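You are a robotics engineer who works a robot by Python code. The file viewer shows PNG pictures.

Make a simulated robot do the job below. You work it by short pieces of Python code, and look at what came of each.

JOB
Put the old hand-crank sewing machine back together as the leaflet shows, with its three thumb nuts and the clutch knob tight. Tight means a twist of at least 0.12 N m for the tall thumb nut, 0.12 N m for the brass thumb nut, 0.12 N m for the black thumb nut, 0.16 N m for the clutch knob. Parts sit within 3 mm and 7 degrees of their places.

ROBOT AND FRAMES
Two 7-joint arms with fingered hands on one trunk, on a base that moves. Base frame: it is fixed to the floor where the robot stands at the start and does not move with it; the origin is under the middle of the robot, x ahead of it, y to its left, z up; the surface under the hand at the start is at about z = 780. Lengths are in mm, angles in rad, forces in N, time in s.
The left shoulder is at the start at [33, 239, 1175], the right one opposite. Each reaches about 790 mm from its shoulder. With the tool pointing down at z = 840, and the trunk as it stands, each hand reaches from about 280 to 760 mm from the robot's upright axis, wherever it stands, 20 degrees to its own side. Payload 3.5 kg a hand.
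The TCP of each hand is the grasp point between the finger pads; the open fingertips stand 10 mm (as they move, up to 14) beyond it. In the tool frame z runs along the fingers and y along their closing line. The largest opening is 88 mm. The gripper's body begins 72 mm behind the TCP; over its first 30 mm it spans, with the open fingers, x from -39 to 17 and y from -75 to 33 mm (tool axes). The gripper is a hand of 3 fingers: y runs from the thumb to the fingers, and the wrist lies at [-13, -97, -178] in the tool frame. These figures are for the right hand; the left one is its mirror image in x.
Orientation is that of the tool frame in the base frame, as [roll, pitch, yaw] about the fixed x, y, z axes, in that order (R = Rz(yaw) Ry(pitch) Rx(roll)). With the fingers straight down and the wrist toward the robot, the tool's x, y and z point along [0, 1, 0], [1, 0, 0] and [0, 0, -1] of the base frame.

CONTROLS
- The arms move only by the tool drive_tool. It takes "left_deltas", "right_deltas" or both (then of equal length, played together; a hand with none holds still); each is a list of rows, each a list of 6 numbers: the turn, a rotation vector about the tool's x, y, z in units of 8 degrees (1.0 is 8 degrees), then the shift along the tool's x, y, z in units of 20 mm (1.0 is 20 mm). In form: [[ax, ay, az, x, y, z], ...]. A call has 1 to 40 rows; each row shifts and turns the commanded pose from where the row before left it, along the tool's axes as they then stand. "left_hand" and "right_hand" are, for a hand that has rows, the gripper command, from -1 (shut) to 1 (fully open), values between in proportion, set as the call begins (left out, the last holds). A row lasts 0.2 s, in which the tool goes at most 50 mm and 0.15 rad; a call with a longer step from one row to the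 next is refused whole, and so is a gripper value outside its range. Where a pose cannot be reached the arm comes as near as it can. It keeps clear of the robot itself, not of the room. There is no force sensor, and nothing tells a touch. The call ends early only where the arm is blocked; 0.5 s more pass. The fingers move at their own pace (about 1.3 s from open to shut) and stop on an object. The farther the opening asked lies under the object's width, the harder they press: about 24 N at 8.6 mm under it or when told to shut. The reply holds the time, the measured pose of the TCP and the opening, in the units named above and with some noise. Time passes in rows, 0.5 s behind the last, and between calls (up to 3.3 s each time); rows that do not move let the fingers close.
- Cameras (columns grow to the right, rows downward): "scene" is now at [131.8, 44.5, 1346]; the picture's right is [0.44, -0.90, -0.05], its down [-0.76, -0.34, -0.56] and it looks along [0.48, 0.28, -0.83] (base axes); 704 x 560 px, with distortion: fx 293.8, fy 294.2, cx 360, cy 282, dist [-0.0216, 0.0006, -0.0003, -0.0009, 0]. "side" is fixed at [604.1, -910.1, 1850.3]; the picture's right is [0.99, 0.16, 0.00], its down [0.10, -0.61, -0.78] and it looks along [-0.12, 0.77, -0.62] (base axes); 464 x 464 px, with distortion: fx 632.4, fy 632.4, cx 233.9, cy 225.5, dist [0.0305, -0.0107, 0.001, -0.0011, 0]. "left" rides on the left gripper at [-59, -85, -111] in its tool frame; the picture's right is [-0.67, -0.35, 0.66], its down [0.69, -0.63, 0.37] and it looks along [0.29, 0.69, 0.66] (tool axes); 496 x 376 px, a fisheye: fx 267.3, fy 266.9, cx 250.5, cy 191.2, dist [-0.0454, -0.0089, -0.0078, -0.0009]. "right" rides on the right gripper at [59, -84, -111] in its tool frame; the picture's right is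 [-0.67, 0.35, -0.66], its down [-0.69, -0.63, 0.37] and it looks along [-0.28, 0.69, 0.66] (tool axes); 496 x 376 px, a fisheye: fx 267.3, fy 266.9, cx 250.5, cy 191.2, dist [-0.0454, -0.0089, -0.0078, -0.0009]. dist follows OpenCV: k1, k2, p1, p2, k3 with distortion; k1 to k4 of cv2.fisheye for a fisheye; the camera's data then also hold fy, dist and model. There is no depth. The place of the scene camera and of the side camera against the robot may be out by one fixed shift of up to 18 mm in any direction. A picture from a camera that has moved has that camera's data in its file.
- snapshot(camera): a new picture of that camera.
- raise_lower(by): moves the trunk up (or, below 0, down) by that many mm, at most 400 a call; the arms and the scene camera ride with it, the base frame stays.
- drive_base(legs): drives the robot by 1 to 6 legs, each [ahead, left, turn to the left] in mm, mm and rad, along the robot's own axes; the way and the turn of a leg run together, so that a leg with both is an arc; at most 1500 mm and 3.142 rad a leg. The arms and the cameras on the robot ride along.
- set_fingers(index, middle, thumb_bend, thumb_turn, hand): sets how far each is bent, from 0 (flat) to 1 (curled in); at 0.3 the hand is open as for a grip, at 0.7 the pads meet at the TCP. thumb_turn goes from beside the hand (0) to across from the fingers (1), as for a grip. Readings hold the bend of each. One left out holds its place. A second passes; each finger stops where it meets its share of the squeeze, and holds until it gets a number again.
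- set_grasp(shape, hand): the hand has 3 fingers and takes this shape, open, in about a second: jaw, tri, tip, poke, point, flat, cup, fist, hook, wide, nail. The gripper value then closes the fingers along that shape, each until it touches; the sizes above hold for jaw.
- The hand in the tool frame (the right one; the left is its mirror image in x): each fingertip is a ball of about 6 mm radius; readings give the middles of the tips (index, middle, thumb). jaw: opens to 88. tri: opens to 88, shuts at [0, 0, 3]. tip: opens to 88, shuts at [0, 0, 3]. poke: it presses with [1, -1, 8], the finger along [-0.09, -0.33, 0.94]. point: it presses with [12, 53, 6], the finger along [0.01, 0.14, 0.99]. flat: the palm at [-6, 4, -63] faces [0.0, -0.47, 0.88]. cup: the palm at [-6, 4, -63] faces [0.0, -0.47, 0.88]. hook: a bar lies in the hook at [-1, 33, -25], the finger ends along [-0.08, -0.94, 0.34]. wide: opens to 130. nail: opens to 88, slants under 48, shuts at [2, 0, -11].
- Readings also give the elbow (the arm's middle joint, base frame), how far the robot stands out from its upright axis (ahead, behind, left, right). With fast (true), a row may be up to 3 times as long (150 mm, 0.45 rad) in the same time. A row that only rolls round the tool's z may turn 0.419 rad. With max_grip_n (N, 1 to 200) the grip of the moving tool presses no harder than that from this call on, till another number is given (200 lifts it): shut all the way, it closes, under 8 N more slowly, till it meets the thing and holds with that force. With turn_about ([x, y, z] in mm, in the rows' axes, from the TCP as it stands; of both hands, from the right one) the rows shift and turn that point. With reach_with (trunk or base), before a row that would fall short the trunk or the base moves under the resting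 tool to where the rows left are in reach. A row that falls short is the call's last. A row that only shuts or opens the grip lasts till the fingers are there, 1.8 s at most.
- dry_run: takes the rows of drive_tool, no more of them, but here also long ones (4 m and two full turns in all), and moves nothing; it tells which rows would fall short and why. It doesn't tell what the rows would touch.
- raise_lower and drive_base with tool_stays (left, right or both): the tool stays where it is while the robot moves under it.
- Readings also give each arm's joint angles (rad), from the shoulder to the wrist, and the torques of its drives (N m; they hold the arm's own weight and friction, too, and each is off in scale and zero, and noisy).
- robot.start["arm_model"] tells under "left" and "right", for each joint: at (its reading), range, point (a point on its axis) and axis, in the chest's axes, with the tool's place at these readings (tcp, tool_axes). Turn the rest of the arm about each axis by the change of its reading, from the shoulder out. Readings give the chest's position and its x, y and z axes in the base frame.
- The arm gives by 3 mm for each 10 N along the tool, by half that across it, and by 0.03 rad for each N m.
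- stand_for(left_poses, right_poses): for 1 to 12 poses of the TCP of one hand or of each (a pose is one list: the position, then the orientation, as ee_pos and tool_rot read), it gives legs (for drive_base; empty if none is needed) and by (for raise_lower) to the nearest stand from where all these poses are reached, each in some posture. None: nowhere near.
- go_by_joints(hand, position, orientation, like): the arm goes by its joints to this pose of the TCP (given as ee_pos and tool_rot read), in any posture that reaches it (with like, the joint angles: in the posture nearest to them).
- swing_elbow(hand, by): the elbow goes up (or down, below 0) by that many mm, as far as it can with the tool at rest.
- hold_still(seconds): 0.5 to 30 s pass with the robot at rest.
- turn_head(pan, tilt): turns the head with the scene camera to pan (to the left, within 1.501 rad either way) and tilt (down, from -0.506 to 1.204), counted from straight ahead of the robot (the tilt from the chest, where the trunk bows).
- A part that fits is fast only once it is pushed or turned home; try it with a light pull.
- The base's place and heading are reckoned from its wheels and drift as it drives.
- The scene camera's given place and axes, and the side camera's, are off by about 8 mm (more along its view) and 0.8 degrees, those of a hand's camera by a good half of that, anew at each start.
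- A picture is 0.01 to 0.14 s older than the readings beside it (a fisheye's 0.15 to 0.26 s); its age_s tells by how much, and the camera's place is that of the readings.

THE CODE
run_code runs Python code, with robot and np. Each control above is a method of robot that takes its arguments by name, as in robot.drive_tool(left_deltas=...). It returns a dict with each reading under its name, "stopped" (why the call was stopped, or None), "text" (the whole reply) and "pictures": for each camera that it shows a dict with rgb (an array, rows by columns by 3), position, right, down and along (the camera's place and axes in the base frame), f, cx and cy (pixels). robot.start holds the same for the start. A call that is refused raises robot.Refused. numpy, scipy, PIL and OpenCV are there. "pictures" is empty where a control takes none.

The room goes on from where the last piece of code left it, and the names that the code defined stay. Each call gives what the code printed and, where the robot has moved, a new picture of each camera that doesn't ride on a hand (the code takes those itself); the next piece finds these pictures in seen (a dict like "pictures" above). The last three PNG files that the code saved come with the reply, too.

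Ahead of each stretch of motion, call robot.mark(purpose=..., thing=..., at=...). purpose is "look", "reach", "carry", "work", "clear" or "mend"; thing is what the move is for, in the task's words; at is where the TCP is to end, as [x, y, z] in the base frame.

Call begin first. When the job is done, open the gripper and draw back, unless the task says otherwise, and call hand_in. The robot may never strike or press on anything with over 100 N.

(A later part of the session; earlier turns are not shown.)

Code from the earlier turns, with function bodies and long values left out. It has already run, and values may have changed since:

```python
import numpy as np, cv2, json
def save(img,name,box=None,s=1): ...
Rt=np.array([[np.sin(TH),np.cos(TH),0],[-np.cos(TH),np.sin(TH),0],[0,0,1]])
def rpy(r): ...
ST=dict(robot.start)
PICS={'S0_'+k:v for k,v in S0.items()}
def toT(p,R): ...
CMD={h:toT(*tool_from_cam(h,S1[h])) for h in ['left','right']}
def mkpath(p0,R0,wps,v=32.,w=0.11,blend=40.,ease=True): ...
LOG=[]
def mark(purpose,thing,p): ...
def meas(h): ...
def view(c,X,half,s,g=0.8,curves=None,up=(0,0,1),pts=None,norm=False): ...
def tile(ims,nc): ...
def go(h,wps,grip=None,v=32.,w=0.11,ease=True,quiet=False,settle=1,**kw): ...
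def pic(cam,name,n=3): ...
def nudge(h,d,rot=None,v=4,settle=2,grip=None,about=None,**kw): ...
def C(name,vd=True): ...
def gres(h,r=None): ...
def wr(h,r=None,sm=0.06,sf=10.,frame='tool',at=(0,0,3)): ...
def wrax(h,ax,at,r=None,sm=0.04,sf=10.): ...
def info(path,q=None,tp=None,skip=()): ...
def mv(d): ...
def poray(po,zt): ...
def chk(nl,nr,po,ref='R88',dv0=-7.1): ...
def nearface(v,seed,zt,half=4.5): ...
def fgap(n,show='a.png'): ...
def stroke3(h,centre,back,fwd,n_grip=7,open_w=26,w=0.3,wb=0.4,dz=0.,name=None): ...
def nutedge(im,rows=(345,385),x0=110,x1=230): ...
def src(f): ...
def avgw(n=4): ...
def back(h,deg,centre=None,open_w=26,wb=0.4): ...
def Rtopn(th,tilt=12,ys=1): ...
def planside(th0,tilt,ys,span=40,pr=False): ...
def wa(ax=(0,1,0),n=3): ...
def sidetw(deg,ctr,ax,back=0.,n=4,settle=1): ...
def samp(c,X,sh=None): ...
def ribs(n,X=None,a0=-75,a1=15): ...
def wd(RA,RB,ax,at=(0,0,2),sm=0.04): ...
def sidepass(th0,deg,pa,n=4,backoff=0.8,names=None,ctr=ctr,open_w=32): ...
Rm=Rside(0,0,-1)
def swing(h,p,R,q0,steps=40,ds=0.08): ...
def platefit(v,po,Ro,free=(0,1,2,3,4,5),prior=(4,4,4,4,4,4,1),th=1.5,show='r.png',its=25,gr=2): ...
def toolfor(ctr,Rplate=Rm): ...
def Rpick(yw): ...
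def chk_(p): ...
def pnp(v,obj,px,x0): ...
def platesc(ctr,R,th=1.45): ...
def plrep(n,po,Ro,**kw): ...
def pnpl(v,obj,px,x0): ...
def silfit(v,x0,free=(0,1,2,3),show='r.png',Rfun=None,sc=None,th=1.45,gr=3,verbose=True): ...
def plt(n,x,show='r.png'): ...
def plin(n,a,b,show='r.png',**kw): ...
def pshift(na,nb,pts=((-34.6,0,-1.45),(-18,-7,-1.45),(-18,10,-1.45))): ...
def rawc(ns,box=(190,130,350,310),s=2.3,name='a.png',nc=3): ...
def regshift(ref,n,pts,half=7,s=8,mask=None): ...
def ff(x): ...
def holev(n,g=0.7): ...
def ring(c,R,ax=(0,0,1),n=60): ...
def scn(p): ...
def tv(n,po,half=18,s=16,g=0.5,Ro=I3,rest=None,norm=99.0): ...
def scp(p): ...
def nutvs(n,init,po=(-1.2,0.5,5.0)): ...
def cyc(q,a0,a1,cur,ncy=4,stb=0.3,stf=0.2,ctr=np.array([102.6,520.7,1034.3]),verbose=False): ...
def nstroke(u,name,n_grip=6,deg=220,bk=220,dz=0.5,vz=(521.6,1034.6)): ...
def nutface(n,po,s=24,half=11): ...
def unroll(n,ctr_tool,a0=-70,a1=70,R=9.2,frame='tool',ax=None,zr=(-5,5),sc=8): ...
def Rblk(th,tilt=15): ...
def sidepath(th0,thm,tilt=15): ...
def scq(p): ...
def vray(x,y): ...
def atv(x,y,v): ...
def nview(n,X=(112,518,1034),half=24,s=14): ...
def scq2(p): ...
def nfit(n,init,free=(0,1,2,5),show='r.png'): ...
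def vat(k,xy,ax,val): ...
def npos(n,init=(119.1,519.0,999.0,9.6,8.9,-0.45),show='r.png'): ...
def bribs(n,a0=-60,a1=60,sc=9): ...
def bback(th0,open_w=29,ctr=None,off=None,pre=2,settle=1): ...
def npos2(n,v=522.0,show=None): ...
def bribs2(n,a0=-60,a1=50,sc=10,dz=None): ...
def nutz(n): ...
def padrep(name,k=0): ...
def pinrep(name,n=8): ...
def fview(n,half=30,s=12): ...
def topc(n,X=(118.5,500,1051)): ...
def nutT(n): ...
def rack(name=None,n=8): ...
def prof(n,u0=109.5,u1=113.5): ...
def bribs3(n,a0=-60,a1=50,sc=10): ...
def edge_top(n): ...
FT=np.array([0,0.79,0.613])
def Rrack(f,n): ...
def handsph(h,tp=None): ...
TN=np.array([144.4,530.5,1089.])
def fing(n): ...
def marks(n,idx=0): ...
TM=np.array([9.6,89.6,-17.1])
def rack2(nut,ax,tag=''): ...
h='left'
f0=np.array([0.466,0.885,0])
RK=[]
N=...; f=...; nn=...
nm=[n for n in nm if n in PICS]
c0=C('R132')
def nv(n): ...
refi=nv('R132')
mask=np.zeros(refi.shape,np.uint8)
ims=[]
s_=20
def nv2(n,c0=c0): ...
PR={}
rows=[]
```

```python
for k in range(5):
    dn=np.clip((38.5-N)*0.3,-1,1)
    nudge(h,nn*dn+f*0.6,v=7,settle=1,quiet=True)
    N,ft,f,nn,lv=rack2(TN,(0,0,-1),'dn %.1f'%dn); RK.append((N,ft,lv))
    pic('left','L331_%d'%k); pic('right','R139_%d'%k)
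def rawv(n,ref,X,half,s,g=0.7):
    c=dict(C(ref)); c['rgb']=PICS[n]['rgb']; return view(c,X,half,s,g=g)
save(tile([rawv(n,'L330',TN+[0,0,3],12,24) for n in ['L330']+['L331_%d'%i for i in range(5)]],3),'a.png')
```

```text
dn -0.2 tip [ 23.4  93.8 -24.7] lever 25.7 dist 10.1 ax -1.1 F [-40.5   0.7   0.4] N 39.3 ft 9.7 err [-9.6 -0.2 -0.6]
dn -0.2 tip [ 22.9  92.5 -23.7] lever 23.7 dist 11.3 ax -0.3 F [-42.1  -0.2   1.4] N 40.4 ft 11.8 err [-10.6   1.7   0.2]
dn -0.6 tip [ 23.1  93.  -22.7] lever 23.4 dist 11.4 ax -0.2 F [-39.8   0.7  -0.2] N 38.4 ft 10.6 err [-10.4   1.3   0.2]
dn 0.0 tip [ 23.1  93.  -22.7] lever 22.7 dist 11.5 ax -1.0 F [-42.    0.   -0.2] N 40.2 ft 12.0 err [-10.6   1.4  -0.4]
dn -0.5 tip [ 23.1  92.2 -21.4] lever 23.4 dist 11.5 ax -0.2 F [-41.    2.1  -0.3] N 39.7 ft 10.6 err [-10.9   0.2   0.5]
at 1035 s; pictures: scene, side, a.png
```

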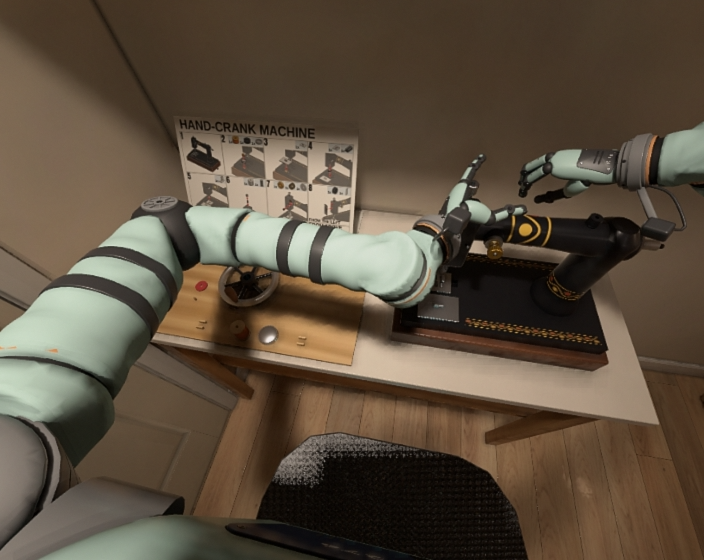

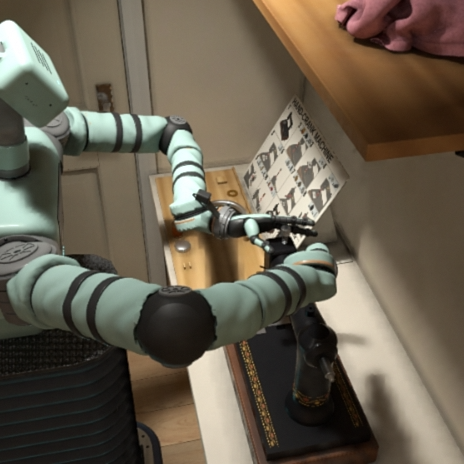

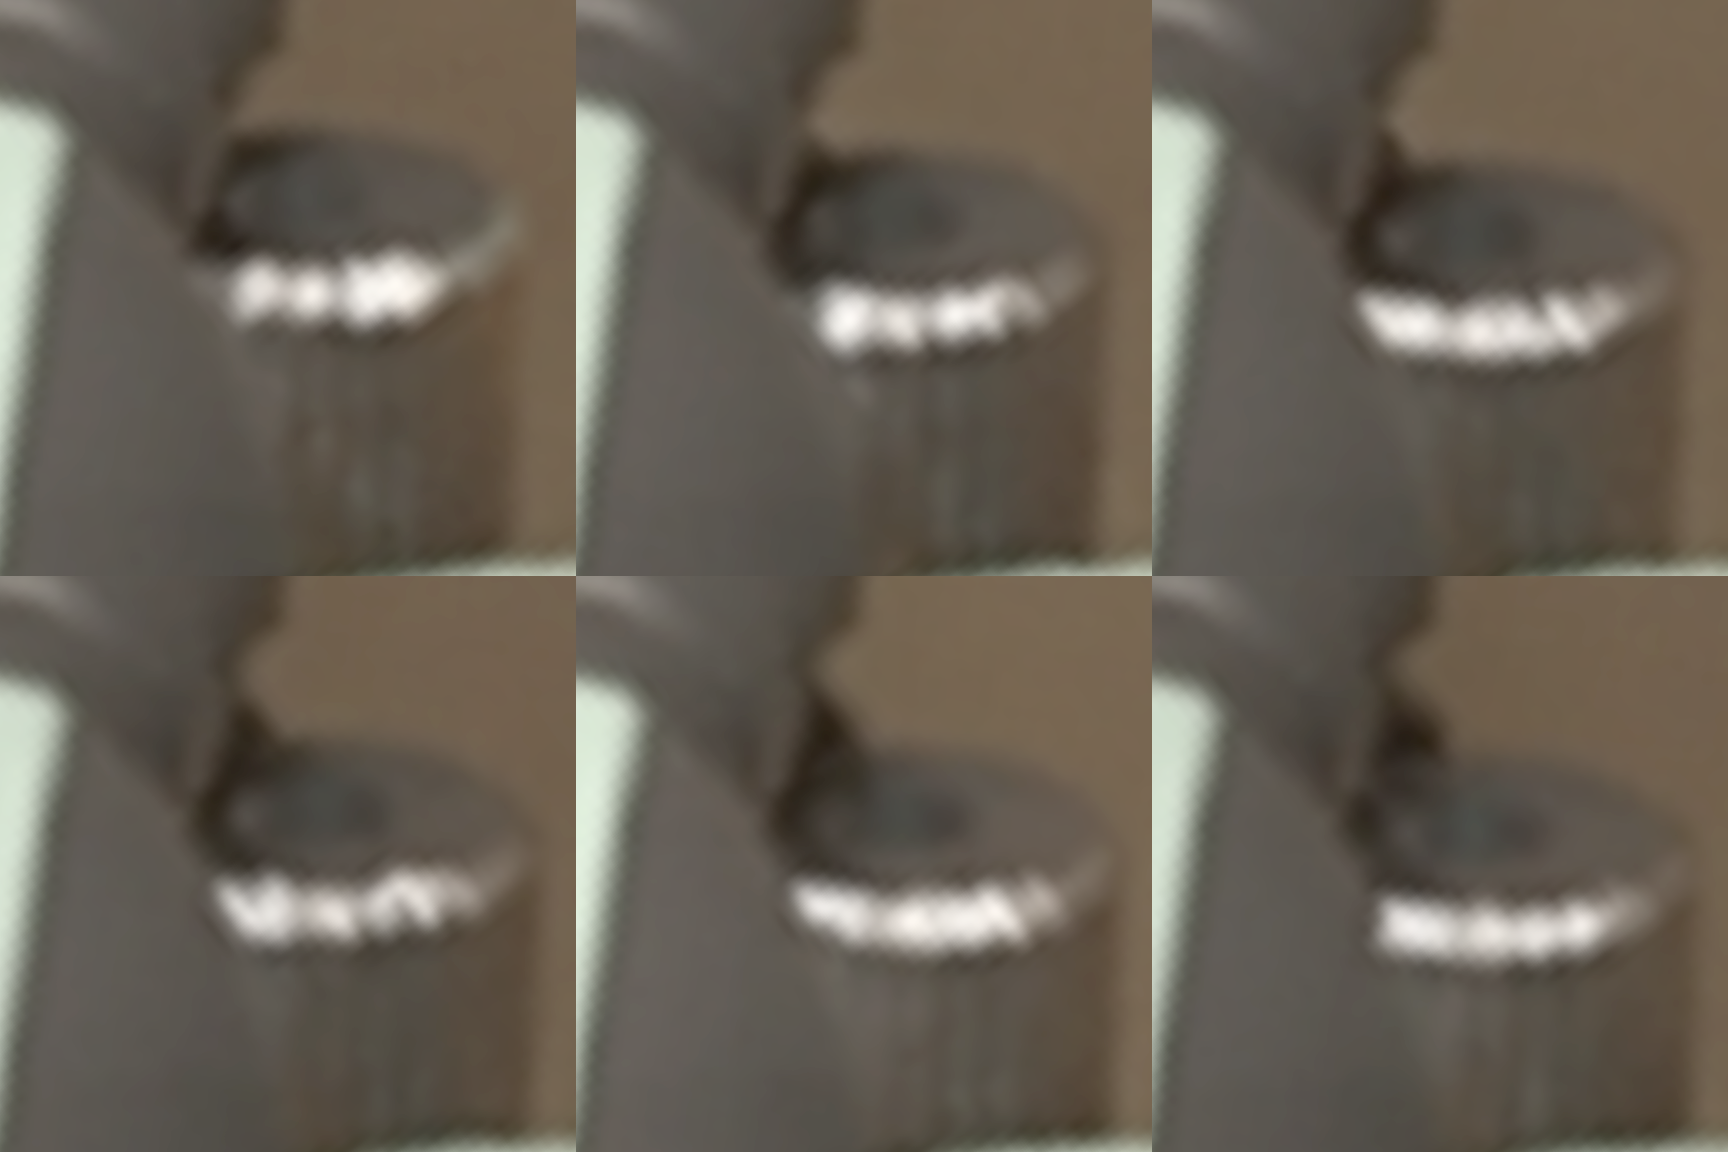

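```python
def planeim(n,ref,X,half,s_):
    c=dict(C(ref)); c['rgb']=PICS[n]['rgb'].astype(np.float32)
    a=X-c['position']; a/=np.linalg.norm(a); ex=np.cross(a,[0,0,1.]); ex/=np.linalg.norm(ex); ey=np.cross(a,ex)
    g=np.arange(-half,half,1/s_); return samp(c,X+g[None,:,None]*ex+g[:,None,None]*ey).astype(np.float32)
rows=[]
for n in ['L330']+['L331_%d'%i for i in range(5)]:
    im=planeim(n,'L330',TN+[0,0,3],12,24); g=im.mean(2)
    hl=np.clip(g[200:400]-150,0,None); y0=int(200+(hl.sum(1)*np.arange(200)).sum()/hl.sum())
    # shear so that the ribs stand upright
    M=np.float32([[1,0.03,-0.03*y0],[0,1,0]]); g=cv2.warpAffine(g,M,g.shape[::-1],borderMode=cv2.BORDER_REPLICATE)
    pr=g[y0+70:y0+200].mean(0); d=np.gradient(cv2.GaussianBlur(pr[None],(0,0),5)[0]); xr=480+np.argmax(d[480:570])
    band=cv2.GaussianBlur(g,(0,0),sigmaX=1,sigmaY=25); hp=band/cv2.GaussianBlur(band,(0,0),sigmaX=20,sigmaY=1)-1
    crop=cv2.getRectSubPix(hp,(340,100),(float(xr-140),float(y0+135)))
    o=np.clip(128+crop*3000,0,255).astype(np.uint8); o=np.repeat(o[...,None],3,2); o=cv2.resize(o,None,fx=2.5,fy=0.8)
    cv2.putText(o,'%s %d'%(n,xr),(2,22),0,.5,(255,0,0),1); o[-1]=0; rows.append(o)
for n in ['R138_7']+['R139_%d'%i for i in range(5)]:
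    im=nv2(n); g=im.mean(2)
    hl=np.clip(g[150:350,200:520]-150,0,None); y0=int(150+(hl.sum(1)*np.arange(200)).sum()/hl.sum())
    lowb=g[y0+120:y0+220].mean(0); d=np.gradient(cv2.GaussianBlur(lowb[None],(0,0),6)[0])
    xl=120+np.argmax(np.abs(d[120:300])); xr=xl+320+np.argmax(np.abs(d[xl+320:xl+400])); xc=(xl+xr)/2
    crop=cv2.getRectSubPix(g,(425,300),(xc,y0+110)); 
    band=cv2.GaussianBlur(crop,(0,0),sigmaX=1,sigmaY=25); hp=band/cv2.GaussianBlur(band,(0,0),sigmaX=25,sigmaY=1)-1
    o=np.clip(128+hp[120:220]*3000,0,255).astype(np.uint8); o=np.repeat(o[...,None],3,2); o=cv2.resize(o,None,fx=2,fy=0.6)
    cv2.putText(o,'%s %d %d'%(n,xl,xr-xl),(2,22),0,.5,(255,0,0),1); o[-1]=0; rows.append(o)
save(np.vstack(rows),'a.png')
```

```text
at 1035 s; pictures: a.png
```

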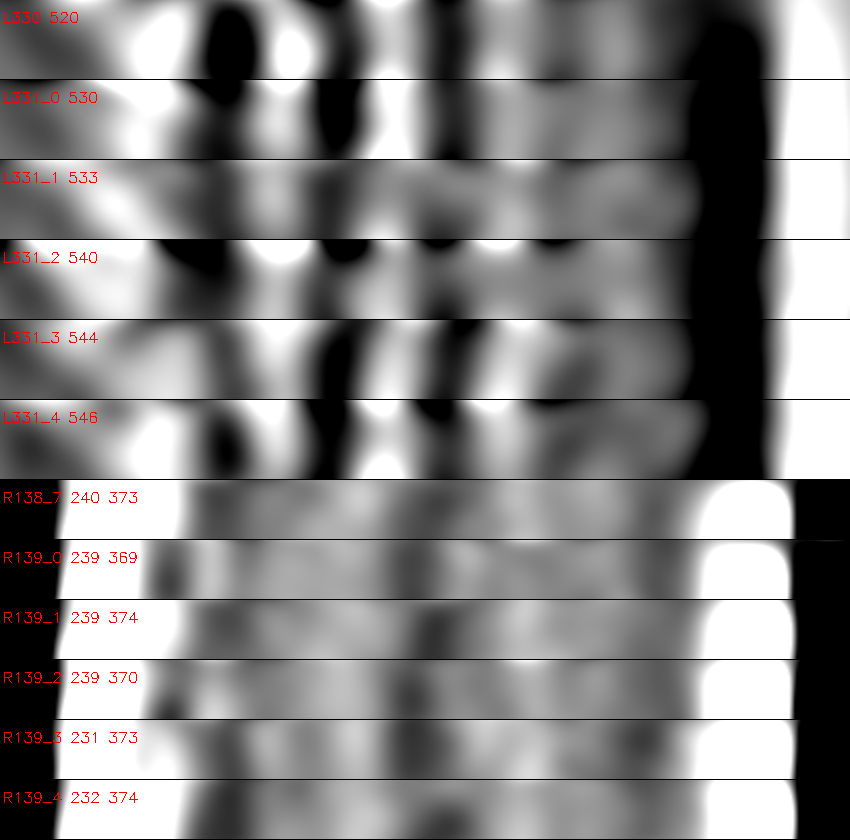

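```python
def stof(r):
    st=dict(ST); st.update(r); return st
for hh,cmd,r in LOG:
    if hh!='left' or not(880<r['clock']<1000): continue
    st=stof(r); F,M,sg=wr('left',r=st,sm=0.3,sf=60,at=(0,0,3),frame='table')
    print(round(r['clock'],1),r['left_shape'],cmd[0].round(0),'z',cmd[1][:,2].round(2),'y',cmd[1][:,1].round(2),'e',(Rt.T@np.array(r['left_ee_pos'])-cmd[0]).round(0),'tips',np.round(r['left_fingertips']).astype(int).tolist(),'F',F.round(0))
```

```text
.72] y [-0.    0.74  0.67] e [-0.  5.  2.] tips [[0, 29, 4], [9, -3, -40], [0, -27, 3]] F [ 0. 12.  5.]
947.3 tip [ 110.  501. 1027.] z [ 0.26  0.65 -0.72] y [-0.    0.74  0.67] e [ 1.  6. -1.] tips [[0, 28, 4], [9, -3, -40], [0, -27, 3]] F [-1. 14.  6.]
947.9 tip [ 110.  500. 1028.] z [ 0.26  0.65 -0.72] y [-0.    0.74  0.67] e [1. 1. 3.] tips [[-2, 26, 4], [9, -3, -40], [0, -27, 3]] F [ 0.  9. 11.]
949.5 tip [ 110.  520. 1036.] z [ 0.26  0.65 -0.72] y [-0.    0.74  0.67] e [ 1. -1. -1.] tips [[-1, 21, 3], [9, -3, -40], [0, -27, 3]] F [-1.  1. -0.]
951.2 tip [ 110.  521. 1037.] z [ 0.26  0.65 -0.72] y [-0.    0.74  0.67] e [ 1. -0. -2.] tips [[0, 12, 2], [7, -2, -43], [0, -12, 2]] F [-1. -0. -1.]
951.9 tip [ 110.  522. 1038.] z [ 0.26  0.65 -0.72] y [-0.    0.74  0.67] e [ 1. -1. -2.] tips [[0, 12, 3], [7, -3, -47], [0, -16, 2]] F [-1. -3. -3.]
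952.6 tip [ 110.  524. 1040.] z [ 0.26  0.65 -0.72] y [-0.    0.74  0.67] e [ 1. -2. -2.] tips [[-1, 10, 1], [7, -2, -49], [0, -15, 3]] F [-2. -6. -6.]
953.1 tip [ 110.  525. 1041.] z [ 0.26  0.65 -0.72] y [-0.    0.74  0.67] e [ 1. -3. -3.] tips [[-1, 8, 2], [7, -2, -49], [0, -15, 3]] F [-2. -8. -7.]
953.6 tip [ 110.  527. 1042.] z [ 0.26  0.65 -0.72] y [-0.    0.74  0.67] e [ 1. -3. -5.] tips [[-1, 8, 2], [7, -2, -49], [0, -18, 3]] F [ 0. -9. -8.]
954.3 tip [ 110.  526. 1043.] z [ 0.26  0.71 -0.66] y [-0.    0.68  0.73] e [ 1. -5. -3.] tips [[-1, 8, 2], [7, -2, -49], [1, -18, 3]] F [-2. -8. -6.]
955.0 tip [ 110.  525. 1043.] z [ 0.26  0.76 -0.59] y [-0.    0.62  0.79] e [ 0. -5. -1.] tips [[-1, 6, 1], [7, -2, -49], [1, -18, 3]] F [ -1. -12.  -7.]
955.6 tip [ 110.  525. 1043.] z [ 0.26  0.81 -0.53] y [-0.    0.54  0.84] e [ 1. -6. -1.] tips [[-1, 6, 1], [7, -2, -49], [0, -17, 4]] F [ -4. -15.  -6.]
956.5 tip [ 110.  521. 1037.] z [ 0.26  0.81 -0.53] y [0.   0.54 0.84] e [ 1. -1.  1.] tips [[0, 12, 2], [7, -2, -49], [1, -22, 3]] F [-1. -1.  1.]
957.7 tip [ 110.  520. 1032.] z [ 0.26  0.65 -0.72] y [0.   0.74 0.67] e [ 0. -2. -0.] tips [[1, 22, 4], [7, -3, -40], [0, -24, 2]] F [1. 0. 0.]
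959.6 tip [ 111.  520. 1032.] z [ 0.26  0.65 -0.72] y [0.   0.74 0.67] e [ 0.  1. -1.] tips [[0, 15, 3], [7, -3, -42], [2, -11, 2]] F [-2.  1. -1.]
961.5 tip [ 111.  529. 1040.] z [ 0.26  0.65 -0.72] y [0.   0.74 0.67] e [-1.  1.  2.] tips [[-1, 10, 3], [7, -3, -40], [4, 4, -1]] F [-4.  5.  4.]
962.7 tip [ 107.  519. 1054.] z [ 0.26  0.65 -0.72] y [0.   0.74 0.67] e [ 0.  1. -0.] tips [[-3, 1, 2], [7, -3, -40], [5, 1, 1]] F [1. 0. 0.]
964.7 tip [ 110.  521. 1039.] z [ 0.26  0.65 -0.72] y [0.   0.74 0.67] e [-0. -1. -0.] tips [[0, 22, 3], [7, -3, -40], [0, -23, 2]] F [ 0.  1. -0.]
967.5 tip [ 110.  521. 1039.] z [ 0.26  0.65 -0.72] y [0.   0.74 0.67] e [-1. -0. -1.] tips [[-1, 10, 4], [7, -2, -49], [0, -16, 2]] F [-1.  0. -1.]
968.1 tip [ 111.  519. 1038.] z [ 0.26  0.65 -0.72] y [-0.    0.74  0.67] e [-1.  0.  0.] tips [[-1, 10, 4], [7, -2, -49], [1, -15, 2]] F [-2.  3.  3.]
968.8 tip [ 111.  517. 1036.] z [ 0.26  0.65 -0.72] y [-0.    0.74  0.67] e [-1.  1. -0.] tips [[0, 12, 3], [7, -2, -49], [0, -13, 2]] F [-1.  7.  5.]
969.3 tip [ 111.  515. 1034.] z [ 0.26  0.65 -0.72] y [-0.    0.74  0.67] e [-0.  3.  2.] tips [[1, 13, 4], [7, -2, -49], [0, -12, 1]] F [-2. 10.  6.]
970.0 tip [ 111.  513. 1033.] z [ 0.26  0.65 -0.72] y [-0.    0.74  0.67] e [-1.  4.  2.] tips [[0, 15, 4], [7, -2, -49], [0, -10, 1]] F [-2. 12.  7.]
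970.6 tip [ 112.  512. 1031.] z [ 0.26  0.65 -0.72] y [-0.    0.74  0.67] e [-1.  4.  3.] tips [[0, 16, 4], [7, -2, -49], [0, -9, 0]] F [-2. 15.  9.]
971.3 tip [ 112.  512. 1030.] z [ 0.26  0.71 -0.66] y [-0.    0.68  0.73] e [0. 2. 2.] tips [[0, 19, 4], [7, -2, -49], [0, -7, 1]] F [-2. 14.  8.]
971.8 tip [ 112.  512. 1029.] z [ 0.26  0.76 -0.59] y [-0.    0.62  0.79] e [0. 2. 2.] tips [[0, 19, 4], [7, -2, -49], [0, -7, 1]] F [-3. 10.  8.]
972.3 tip [ 112.  513. 1029.] z [ 0.26  0.81 -0.53] y [-0.    0.54  0.84] e [-1.  4.  1.] tips [[0, 20, 5], [7, -2, -49], [-1, -6, 0]] F [-2. 11. 10.]
973.1 tip [ 111.  515. 1033.] z [ 0.26  0.81 -0.53] y [0.   0.54 0.84] e [-0. -2.  1.] tips [[1, 16, 4], [7, -2, -49], [0, -8, 0]] F [-3.  2.  6.]
975.6 tip [ 72. 466. 985.] z [ 0.17  0.73 -0.66] y [0.   0.67 0.74] e [-0. -2. -1.] tips [[0, 22, 2], [7, -3, -40], [0, -21, 2]] F [ 1.  1. -1.]
978.4 fingers [ 91. 470. 984.] z [ 0.17  0.73 -0.66] y [0.   0.67 0.74] e [ 1. -0. -1.] tips [[-10, 80, -21], [8, -2, -39], [0, -21, 2]] F [1. 0. 0.]
980.1 fingers [100. 485. 980.] z [ 0.24  0.71 -0.66] y [0.06 0.67 0.74] e [-0. -0. -1.] tips [[-9, 81, -22], [8, -2, -39], [0, -21, 2]] F [ 1.  0. -0.]
981.0 fingers [103. 484. 977.] z [ 0.24  0.71 -0.66] y [0.06 0.67 0.74] e [-0.  0.  0.] tips [[-9, 81, -22], [8, -2, -39], [0, -21, 2]] F [-0.  0. -0.]
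981.7 fingers [103. 485. 974.] z [ 0.24  0.71 -0.66] y [0.06 0.67 0.74] e [ 0. -1. -0.] tips [[-10, 82, -22], [8, -2, -39], [0, -21, 2]] F [-0.  0.  0.]
982.4 fingers [103. 486. 971.] z [ 0.24  0.71 -0.66] y [0.06 0.67 0.74] e [ 0. -0. -0.] tips [[-10, 83, -23], [8, -2, -39], [0, -21, 2]] F [-1. -2.  3.]
983.1 fingers [103. 487. 967.] z [ 0.24  0.71 -0.66] y [0.06 0.67 0.74] e [ 0. -1.  3.] tips [[-9, 82, -22], [8, -2, -39], [0, -21, 2]] F [-1. -0.  8.]
983.8 fingers [103. 488. 964.] z [ 0.24  0.71 -0.66] y [0.06 0.67 0.74] e [ 1. -2.  4.] tips [[-10, 83, -24], [8, -2, -39], [0, -21, 2]] F [-2. -2. 12.]
984.7 fingers [104. 489. 959.] z [ 0.24  0.71 -0.66] y [0.06 0.67 0.74] e [ 0. -1.  4.] tips [[-10, 85, -27], [8, -2, -39], [0, -21, 2]] F [-1.  0. 12.]
985.6 fingers [104. 490. 954.] z [ 0.24  0.71 -0.66] y [0.06 0.67 0.74] e [ 1. -3.  5.] tips [[-10, 87, -30], [8, -2, -39], [0, -21, 2]] F [-2. -3. 14.]
986.5 fingers [104. 492. 949.] z [ 0.24  0.71 -0.66] y [0.06 0.67 0.74] e [ 2. -3.  6.] tips [[-11, 90, -35], [8, -2, -39], [0, -21, 2]] F [-1. -3. 15.]
987.4 fingers [104. 492. 945.] z [ 0.24  0.71 -0.66] y [0.06 0.67 0.74] e [ 1. -0.  5.] tips [[-11, 92, -38], [8, -2, -39], [0, -21, 2]] F [-1. -1. 14.]
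988.2 fingers [104. 493. 940.] z [ 0.24  0.71 -0.66] y [0.06 0.67 0.74] e [ 2. -2.  6.] tips [[-12, 94, -46], [8, -2, -39], [0, -21, 2]] F [-0. -1. 15.]
989.0 fingers [105. 494. 935.] z [ 0.24  0.71 -0.66] y [0.06 0.67 0.74] e [ 2. -2.  4.] tips [[-12, 95, -51], [8, -2, -39], [0, -21, 2]] F [ 1. -2. 14.]
989.8 fingers [105. 495. 930.] z [ 0.24  0.71 -0.66] y [0.06 0.67 0.74] e [ 2. -3.  6.] tips [[-12, 97, -53], [8, -2, -39], [0, -21, 2]] F [-2. -7. 14.]
990.7 fingers [105. 501. 932.] z [ 0.24  0.71 -0.66] y [0.06 0.67 0.74] e [ 2. -6.  5.] tips [[-12, 94, -51], [8, -2, -39], [0, -21, 2]] F [ -2. -12.  13.]
991.5 fingers [105. 504. 930.] z [ 0.24  0.71 -0.66] y [0.06 0.67 0.74] e [ 1. -6.  6.] tips [[-13, 96, -53], [8, -2, -39], [0, -21, 2]] F [ -2. -13.  12.]
992.3 fingers [105. 508. 926.] z [ 0.24  0.71 -0.66] y [0.06 0.67 0.74] e [ 2. -8.  8.] tips [[-12, 96, -56], [8, -2, -39], [0, -21, 2]] F [ -3. -18.  14.]
993.2 fingers [105. 513. 923.] z [ 0.24  0.71 -0.66] y [0.06 0.67 0.74] e [ 1. -9.  9.] tips [[-13, 96, -58], [8, -2, -39], [0, -21, 2]] F [ -1. -18.  18.]
993.9 fingers [105. 514. 918.] z [ 0.24  0.71 -0.66] y [0.06 0.67 0.74] e [  3. -10.  13.] tips [[-12, 97, -58], [8, -2, -39], [0, -21, 2]] F [ -3. -22.  26.]
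994.8 fingers [106. 517. 914.] z [ 0.24  0.71 -0.66] y [0.06 0.67 0.74] e [  1. -12.  16.] tips [[-12, 97, -58], [8, -2, -39], [0, -21, 2]] F [ -2. -24.  32.]
995.7 fingers [106. 519. 909.] z [ 0.24  0.71 -0.66] y [0.06 0.67 0.74] e [  3. -14.  17.] tips [[-13, 98, -59], [8, -2, -39], [0, -21, 2]] F [ -4. -28.  38.]
996.4 fingers [106. 518. 907.] z [ 0.24  0.71 -0.66] y [0.06 0.67 0.74] e [  3. -14.  17.] tips [[-12, 97, -60], [8, -2, -39], [0, -21, 2]] F [ -3. -28.  38.]
997.1 fingers [106. 518. 905.] z [ 0.24  0.71 -0.66] y [0.06 0.67 0.74] e [  1. -14.   6.] tips [[-13, 98, -58], [8, -2, -39], [0, -21, 2]] F [ -7. -32.  -1.]
999.2 fingers [ 87. 482. 967.] z [ 0.24  0.71 -0.66] y [0.06 0.67 0.74] e [-1.  1. -2.] tips [[-10, 81, -20], [8, -2, -39], [0, -21, 2]] F [-0. -0.  1.]
at 1035 s; pictures: none, as the robot has not moved
```

```python
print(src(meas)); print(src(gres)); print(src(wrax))
def poseof(r,h='left'):
    return Rt.T@np.array(r[h+'_ee_pos']),Rt.T@Rm(r[h+'_tool_rot'])
for hh,cmd,r in LOG:
    if hh!='left' or not(981<r['clock']<1000): continue
    st=stof(r); p_,R_=poseof(r); T=np.array(r['left_fingertips'][0]); F=wr('left',r=st,sm=0.05,sf=60,at=T,frame='table')[0]
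    M=np.array([-9,26.4,-66.1]); fw=R_@(T-M); fw/=np.linalg.norm(fw)
    print(round(r['clock'],1),'ball',(p_+R_@T).round(1),'dir',fw.round(2),'F',F,'ang F %.0f'%np.degrees(np.arctan2(-F[1],F[2])),'link normal %.0f'%np.degrees(np.arctan2(fw[2],fw[1])))
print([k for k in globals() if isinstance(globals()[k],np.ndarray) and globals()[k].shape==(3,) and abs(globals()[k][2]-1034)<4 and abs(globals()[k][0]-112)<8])
```

```text
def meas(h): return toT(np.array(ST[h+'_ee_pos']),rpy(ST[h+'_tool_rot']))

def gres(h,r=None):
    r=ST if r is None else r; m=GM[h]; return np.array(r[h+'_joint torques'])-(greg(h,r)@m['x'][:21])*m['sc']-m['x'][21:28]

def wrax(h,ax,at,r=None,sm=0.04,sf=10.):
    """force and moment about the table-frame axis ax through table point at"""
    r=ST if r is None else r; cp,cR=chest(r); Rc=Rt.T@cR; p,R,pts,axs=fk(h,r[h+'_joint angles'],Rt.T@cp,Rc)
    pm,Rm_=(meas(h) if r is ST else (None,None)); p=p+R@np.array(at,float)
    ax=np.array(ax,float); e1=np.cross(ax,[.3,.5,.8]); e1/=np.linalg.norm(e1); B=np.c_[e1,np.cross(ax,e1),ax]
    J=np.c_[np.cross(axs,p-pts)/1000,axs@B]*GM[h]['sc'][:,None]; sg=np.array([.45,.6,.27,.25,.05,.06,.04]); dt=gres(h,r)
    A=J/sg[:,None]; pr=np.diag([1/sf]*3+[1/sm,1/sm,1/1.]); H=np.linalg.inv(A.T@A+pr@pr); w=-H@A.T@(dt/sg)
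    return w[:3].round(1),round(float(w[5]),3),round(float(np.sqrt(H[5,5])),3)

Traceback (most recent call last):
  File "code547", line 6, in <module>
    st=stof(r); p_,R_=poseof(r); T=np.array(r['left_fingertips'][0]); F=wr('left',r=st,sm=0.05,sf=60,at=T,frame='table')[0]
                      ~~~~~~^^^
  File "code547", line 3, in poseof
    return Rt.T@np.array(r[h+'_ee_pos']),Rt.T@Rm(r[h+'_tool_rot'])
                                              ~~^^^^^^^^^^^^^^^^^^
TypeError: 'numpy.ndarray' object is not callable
at 1035 s; pictures: none, as the robot has not moved
```

```python
def poseof(r,h='left'): return toT(np.array(r[h+'_ee_pos']),rpy(r[h+'_tool_rot']))
for hh,cmd,r in LOG:
    if hh!='left' or not(981<r['clock']<1000): continue
    st=stof(r); p_,R_=poseof(r); T=np.array(r['left_fingertips'][0]); F=wr('left',r=st,sm=0.05,sf=60,at=T,frame='table')[0]
    M=np.array([-9,26.4,-66.1]); fw=R_@(T-M); fw/=np.linalg.norm(fw)
    print(round(r['clock'],1),'ball',(p_+R_@T).round(1),'dir',fw.round(2),'F',F,'ang F %.0f'%np.degrees(np.arctan2(-F[1],F[2])),'link normal %.0f'%np.degrees(np.arctan2(fw[2],fw[1])))
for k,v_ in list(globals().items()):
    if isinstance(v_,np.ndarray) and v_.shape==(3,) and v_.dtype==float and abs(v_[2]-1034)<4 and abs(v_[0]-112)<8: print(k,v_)
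```

```text
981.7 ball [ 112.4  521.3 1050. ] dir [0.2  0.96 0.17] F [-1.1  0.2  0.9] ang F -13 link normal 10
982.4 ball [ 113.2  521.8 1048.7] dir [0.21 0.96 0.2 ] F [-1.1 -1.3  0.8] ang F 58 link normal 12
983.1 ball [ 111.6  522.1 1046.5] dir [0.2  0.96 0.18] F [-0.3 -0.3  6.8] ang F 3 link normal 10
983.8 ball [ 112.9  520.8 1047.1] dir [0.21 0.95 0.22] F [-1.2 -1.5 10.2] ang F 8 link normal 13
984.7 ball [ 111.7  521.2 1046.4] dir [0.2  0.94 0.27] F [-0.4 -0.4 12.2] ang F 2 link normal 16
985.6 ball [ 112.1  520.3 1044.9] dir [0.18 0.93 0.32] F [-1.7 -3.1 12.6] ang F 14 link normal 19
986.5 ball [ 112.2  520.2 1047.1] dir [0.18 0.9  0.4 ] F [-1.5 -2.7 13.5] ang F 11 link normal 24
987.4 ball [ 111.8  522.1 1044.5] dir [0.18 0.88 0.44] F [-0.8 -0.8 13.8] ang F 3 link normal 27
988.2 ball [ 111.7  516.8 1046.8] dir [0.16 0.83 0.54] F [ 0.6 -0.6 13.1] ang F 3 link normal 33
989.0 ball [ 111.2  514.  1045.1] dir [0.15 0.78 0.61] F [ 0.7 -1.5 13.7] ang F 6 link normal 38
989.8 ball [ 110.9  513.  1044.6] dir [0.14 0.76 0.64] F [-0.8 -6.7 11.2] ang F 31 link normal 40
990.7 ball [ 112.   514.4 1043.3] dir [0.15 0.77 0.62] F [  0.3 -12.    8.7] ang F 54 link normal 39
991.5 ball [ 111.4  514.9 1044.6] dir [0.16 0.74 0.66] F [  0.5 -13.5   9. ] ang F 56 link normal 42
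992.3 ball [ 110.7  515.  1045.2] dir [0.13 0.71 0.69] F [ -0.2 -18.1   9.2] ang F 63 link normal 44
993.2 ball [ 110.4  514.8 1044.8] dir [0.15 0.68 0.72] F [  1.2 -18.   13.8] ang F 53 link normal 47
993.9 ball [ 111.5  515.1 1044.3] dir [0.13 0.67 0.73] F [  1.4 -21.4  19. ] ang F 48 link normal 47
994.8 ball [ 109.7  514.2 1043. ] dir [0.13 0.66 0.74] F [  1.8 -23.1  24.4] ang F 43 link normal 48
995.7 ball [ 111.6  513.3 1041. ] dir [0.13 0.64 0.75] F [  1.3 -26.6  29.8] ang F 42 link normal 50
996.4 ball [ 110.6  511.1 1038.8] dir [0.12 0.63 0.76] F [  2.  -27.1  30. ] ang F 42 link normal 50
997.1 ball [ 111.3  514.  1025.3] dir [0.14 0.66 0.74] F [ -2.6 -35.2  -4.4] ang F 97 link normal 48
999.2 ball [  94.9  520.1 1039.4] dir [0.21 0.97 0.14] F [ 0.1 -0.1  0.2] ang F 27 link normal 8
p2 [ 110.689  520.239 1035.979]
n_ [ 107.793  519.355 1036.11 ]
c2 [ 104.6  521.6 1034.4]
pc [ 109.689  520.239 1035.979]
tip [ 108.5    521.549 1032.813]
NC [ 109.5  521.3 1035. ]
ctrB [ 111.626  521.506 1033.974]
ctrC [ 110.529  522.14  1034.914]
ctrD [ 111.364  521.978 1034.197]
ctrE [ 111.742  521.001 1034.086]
at 1035 s; pictures: none, as the robot has not moved
```

```python
print(CMD[h][0],f,nn)
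mark('reach','tall thumb nut',CMD[h][0]-nn*30-f0*55)
p_=CMD[h][0]; R_=CMD[h][1]
go(h,[(p_-nn*14+f*1.0,R_),(p_-nn*30,R_)],v=7,ease=False,settle=1,quiet=True)
N,ft,f,nn,lv=rack2(TN,(0,0,-1),'off'); print(ST['left_fingertips'])
```

```text
[ 208.285  504.604 1095.9  ] [0.306 0.952 0.   ] [ 0.952 -0.306  0.   ]
off tip [20.7 82.  -9.6] lever 18.6 dist 13.7 ax -0.3 F [-1.1 -0.6  0.2] N 0.6 ft 1.1 err [13.9 -2.1  0.9]
[[-9.9, 80.3, -20.1], [20.7, 82.0, -9.6], [0.3, -20.4, 2.3]]
at 1036 s; pictures: scene, side
```

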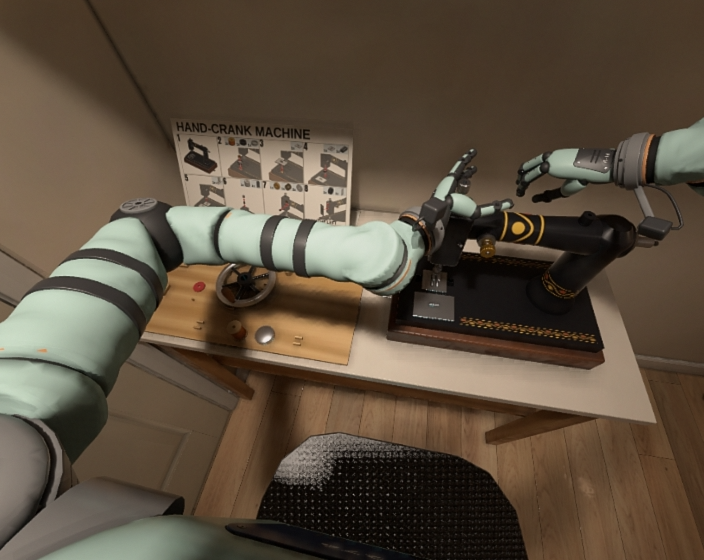

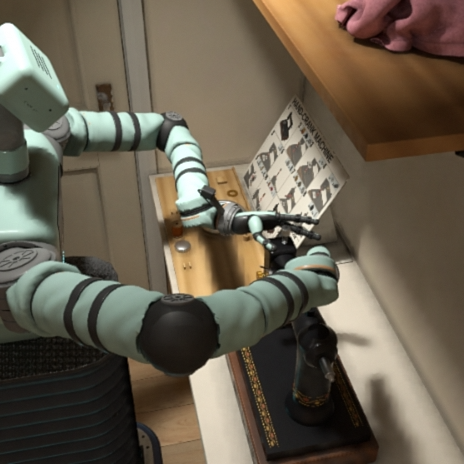

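```python
p_,R_=CMD[h]
f1=R_@FT; f1[2]=0; f1/=np.linalg.norm(f1); n1=np.cross([0,0,-1],f1); print(f1,n1)
# hand position for which the neutral finger has the nut at a given lever and distance
def rackpos(nut,R,f,n,lever,dist):
    M=TM-80*FT; Mw=np.array(nut)-f*lever-n*dist; return Mw-R@M
pA=rackpos(TN,R_,f1,n1,82,27); print(p_,pA,rackpos(TN,R_,f1,n1,19,27))
pB=rackpos(TN,R_,f1,n1,19,32); pB[2]=p_[2]
pC=rackpos(TN,R_,f1,n1,50,36)
info(mkpath(p_,R_,[(pB,R_),(pC,R_),(pA,R_),(pA+n1*45,R_),(pA+n1*75+f1*10,R_)],v=15))
```

```text
[0.357 0.934 0.   ] [ 0.934 -0.357  0.   ]
[ 179.726  513.789 1095.9  ] [ 161.181  457.525 1096.035] [ 183.659  516.379 1096.035]
12 ok True [ 1.24  0.48 -1.34  2.16  2.37  1.5  -0.54] mg 0.23 (row 5, q4) min|q6| 1.13 elb [-187.  361. 1081.]
at 1036 s; pictures: none, as the robot has not moved
```

```python
mark('reach','tall thumb nut',pA)
go(h,[(pB-n1*3-f1*6,R_),(pC,R_),(pA,R_)],v=16,settle=2,quiet=True)
N,ft,f,nn,lv=rack2(TN,(0,0,-1),'start'); print(ST['left_fingertips'],ST['left_bend'])
pic('right','R140'); pic('left','L332')
save(tile([view(C('L332'),TN,45,6),view(C('R140'),TN,45,6)],2),'a.png')
```

```text
start tip [ 22.5  83.6 -12.8] lever 77.8 dist 9.7 ax -0.7 F [-3.7 -0.2 -1.4] N 3.1 ft 2.0 err [ 7.3 -0.3  0.6]
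[[-9.9, 80.3, -20.1], [22.5, 83.6, -12.8], [0.3, -20.4, 2.3]] [0.0, 0.02, 0.61, 1.0]
at 1038 s; pictures: scene, side, a.png
```

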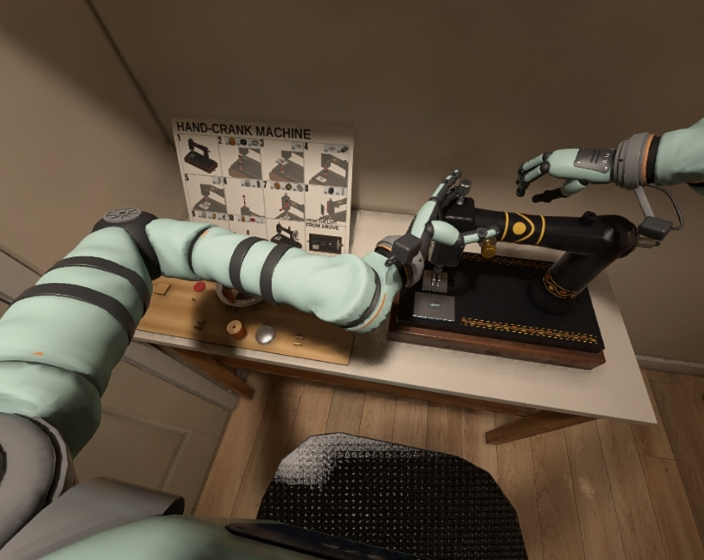

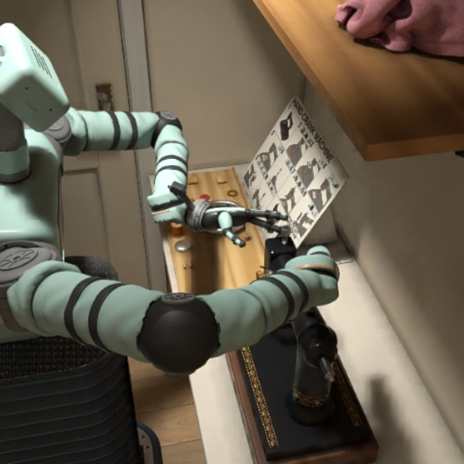

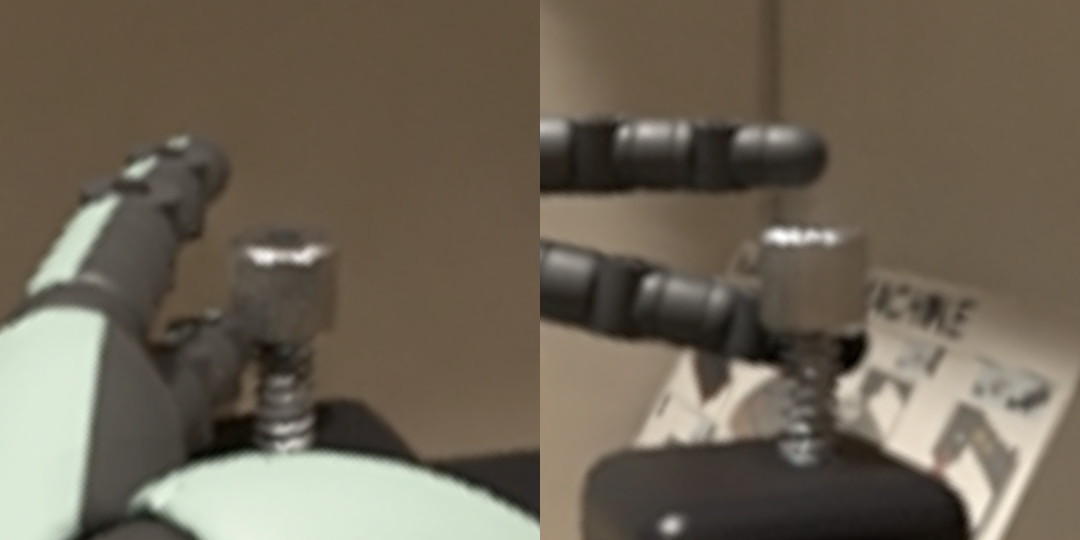

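```python
p_,R_=CMD[h]
go(h,[(p_-n1*7,R_),(p_-n1*8+[0,0,8]-f1*2,R_),(p_+[0,0,9]-f1*4,R_)],v=6,ease=False,settle=1,quiet=True)
N,ft,f,nn,lv=rack2(TN,(0,0,-1),'start'); print(ST['left_fingertips'],ST['left_bend']); pm,Rm_=meas(h); print(pm+Rm_@np.array(ST['left_fingertips'][1]))
pic('right','R141'); pic('left','L333')
save(tile([view(C('L333'),TN,45,6),view(C('R141'),TN,45,6)],2),'a.png')
```

```text
start tip [ 22.1  85.1 -12.8] lever 80.7 dist 10.6 ax 9.5 F [-2.2  2.7 -1. ] N 3.2 ft -1.3 err [7.8 0.8 1.5]
[[-9.9, 80.3, -20.1], [22.1, 85.1, -12.8], [0.3, -20.4, 2.3]] [0.0, 0.01, 0.61, 1.0]
[ 134.382  534.185 1084.912]
at 1039 s; pictures: scene, side, a.png
```

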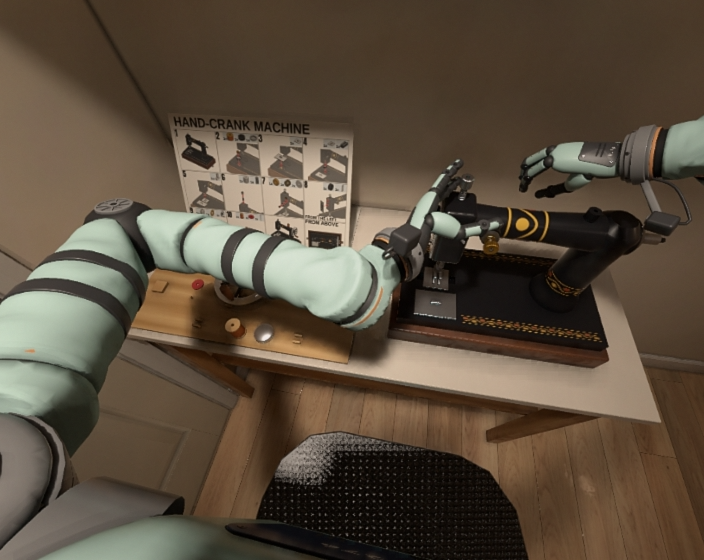

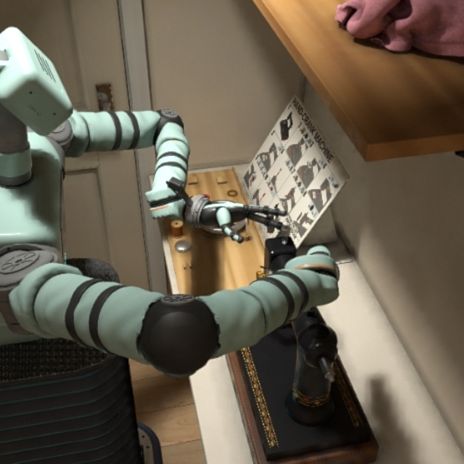

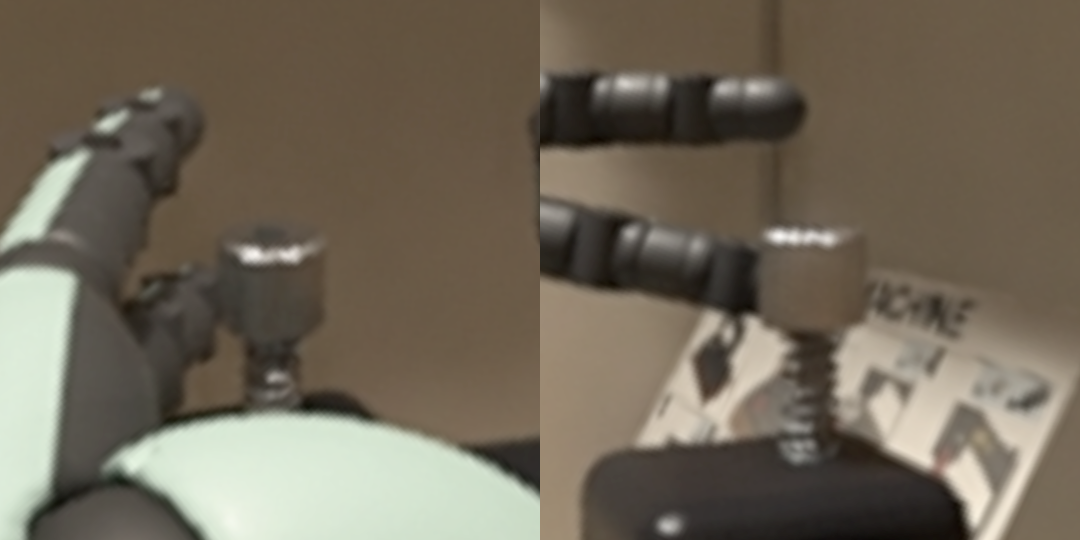

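```python
mark('work','tall thumb nut',CMD[h][0]+nn*45+f*8)
for k in range(6):
    fw=np.clip((0.15*N-ft)*0.35,-1.5,2.0); dn=np.clip((36-N)*0.9,0,6)
    nudge(h,nn*dn+f*fw,v=7,settle=0,quiet=True)
    N,ft,f,nn,lv=rack2(TN,(0,0,-1),'dn %.1f fw %.1f'%(dn,fw))
    if N>30 or abs(ST['left_fingertips'][1][0]-22.5)>4: break
pic('right','R142'); pic('left','L334')
save(tile([view(C('L334'),TN,45,6),view(C('R142'),TN,45,6)],2),'a.png')
```

```text
dn 6.0 fw 0.6 tip [ 22.4  87.7 -15.9] lever 79.9 dist 11.7 ax 8.3 F [-3.5  5.  -0.6] N 5.3 ft -3.0 err [5.3 2.1 0.4]
dn 6.0 fw 1.3 tip [ 22.8  90.  -17.9] lever 79.7 dist 11.4 ax 8.3 F [-6.9  3.9 -0.7] N 7.9 ft -0.9 err [2.7 1.9 0.2]
dn 6.0 fw 0.7 tip [ 22.9  92.  -22. ] lever 79.6 dist 11.9 ax 9.5 F [-8.9  6.6 -1.1] N 10.6 ft -3.4 err [1.  1.9 1.5]
dn 6.0 fw 1.7 tip [ 22.7  94.1 -25.2] lever 79.0 dist 11.6 ax 9.0 F [-12.6   3.3  -0.5] N 13.0 ft 0.3 err [-0.7  1.2  0.9]
dn 6.0 fw 0.6 tip [ 22.4  95.8 -27.6] lever 79.0 dist 10.9 ax 8.8 F [-15.    4.1  -0.3] N 15.5 ft -0.6 err [-2.4  1.4  0.6]
dn 6.0 fw 1.0 tip [ 23.3  97.4 -31.2] lever 77.6 dist 10.4 ax 10.0 F [-18.2   2.   -0.7] N 18.3 ft 1.1 err [-3.4  2.   1.4]
at 1043 s; pictures: scene, side, a.png
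```

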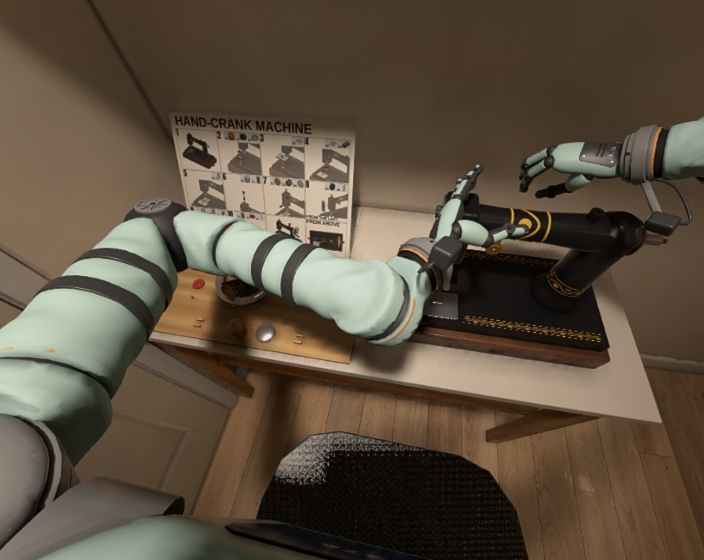

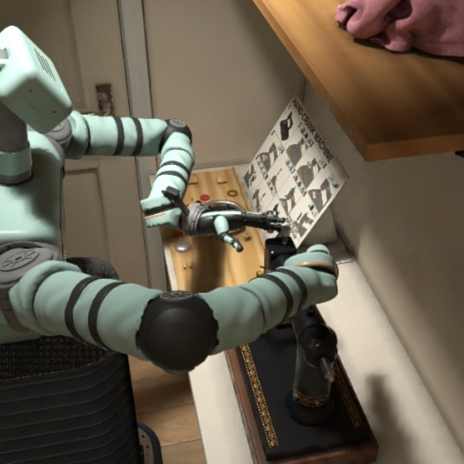

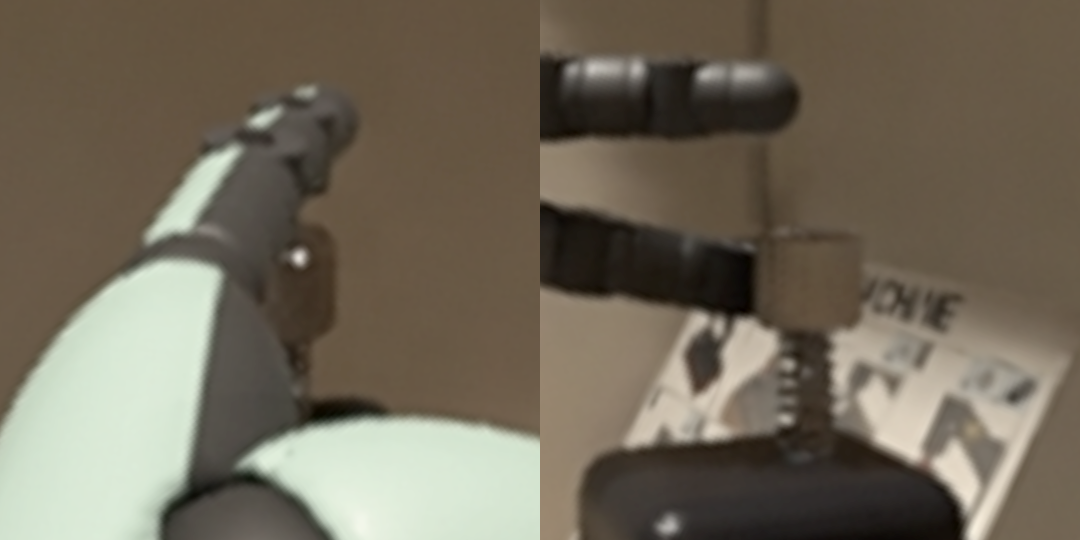

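```python
for k in range(6):
    fw=np.clip((0.25*N-ft)*0.35+0.6,-1.5,2.2); dn=np.clip((34-N)*1.5,0,6.5)
    nudge(h,nn*dn+f*fw,v=7,settle=0,quiet=True)
    N,ft,f,nn,lv=rack2(TN,(0,0,-1),'dn %.1f fw %.1f'%(dn,fw))
    if N>31 or abs(ST['left_fingertips'][1][0]-22.5)>4 or lv<73: break
pic('right','R143'); pic('left','L335')
save(tile([view(C('L335'),TN,45,6),view(C('R143'),TN,45,6)],2),'a.png')
```

```text
dn 6.5 fw 1.8 tip [ 22.8  98.9 -35.4] lever 77.2 dist 10.9 ax 9.8 F [-21.2   0.8   0.7] N 21.2 ft 1.4 err [-5.4  1.1  1.2]
dn 6.5 fw 2.0 tip [ 24.8 101.1 -38.5] lever 76.6 dist 10.5 ax 10.3 F [-24.4  -1.3   0.8] N 24.3 ft 2.4 err [-7.   0.3  1.6]
dn 6.5 fw 1.9 tip [ 23.3 101.4 -42.7] lever 76.8 dist 10.3 ax 10.0 F [-27.3  -1.6   1. ] N 27.3 ft 1.1 err [-8.6 -1.5  1.1]
dn 6.5 fw 2.2 tip [ 24.4 103.8 -50.7] lever 74.2 dist 10.2 ax 11.9 F [-30.3  -4.6  -0.2] N 30.6 ft 1.0 err [-7.4 -2.1  2.5]
dn 5.1 fw 2.2 tip [ 26.  105.2 -58.1] lever 74.8 dist 9.5 ax 10.7 F [-29.9  -5.6  -0.5] N 30.4 ft -0.9 err [-4.2 -5.2  1.5]
STOPPED: stopped in row 1 (left hand): the arm was blocked; the commanded pose is now the measured one
left t 1046.8 pos [ 232.374  440.184 1111.7  ] err [0. 0. 0.] rot err deg [0. 0. 0.] w 90.1 q [1.312, 0.463, -1.316, 2.19, 2.356, 1.667, -0.654] elb [-180.  370. 1089.] chest z 1173.5
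Traceback (most recent call last):
  File "code554", line 3, in <module>
    nudge(h,nn*dn+f*fw,v=7,settle=0,quiet=True)
    ~~~~~^^^^^^^^^^^^^^^^^^^^^^^^^^^^^^^^^^^^^^
  File "code46", line 7, in nudge
    return go(h,[(p+d,R)],v=v,w=0.05,ease=False,settle=settle,grip=grip,**kw)
  File "code33", line 4, in go
    return drive(h,path,grip,quiet,**kw)
  File "code87", line 16, in drive
    CMD[h]=meas(h); rep(h); raise RuntimeError('stopped: %s %s'%(r['stopped'],odd))
                            ^^^^^^^^^^^^^^^^^^^^^^^^^^^^^^^^^^^^^^^^^^^^^^^^^^^^^^^
RuntimeError: stopped: stopped in row 1 (left hand): the arm was blocked; the commanded pose is now the measured one []
at 1047 s; pictures: scene, side
```

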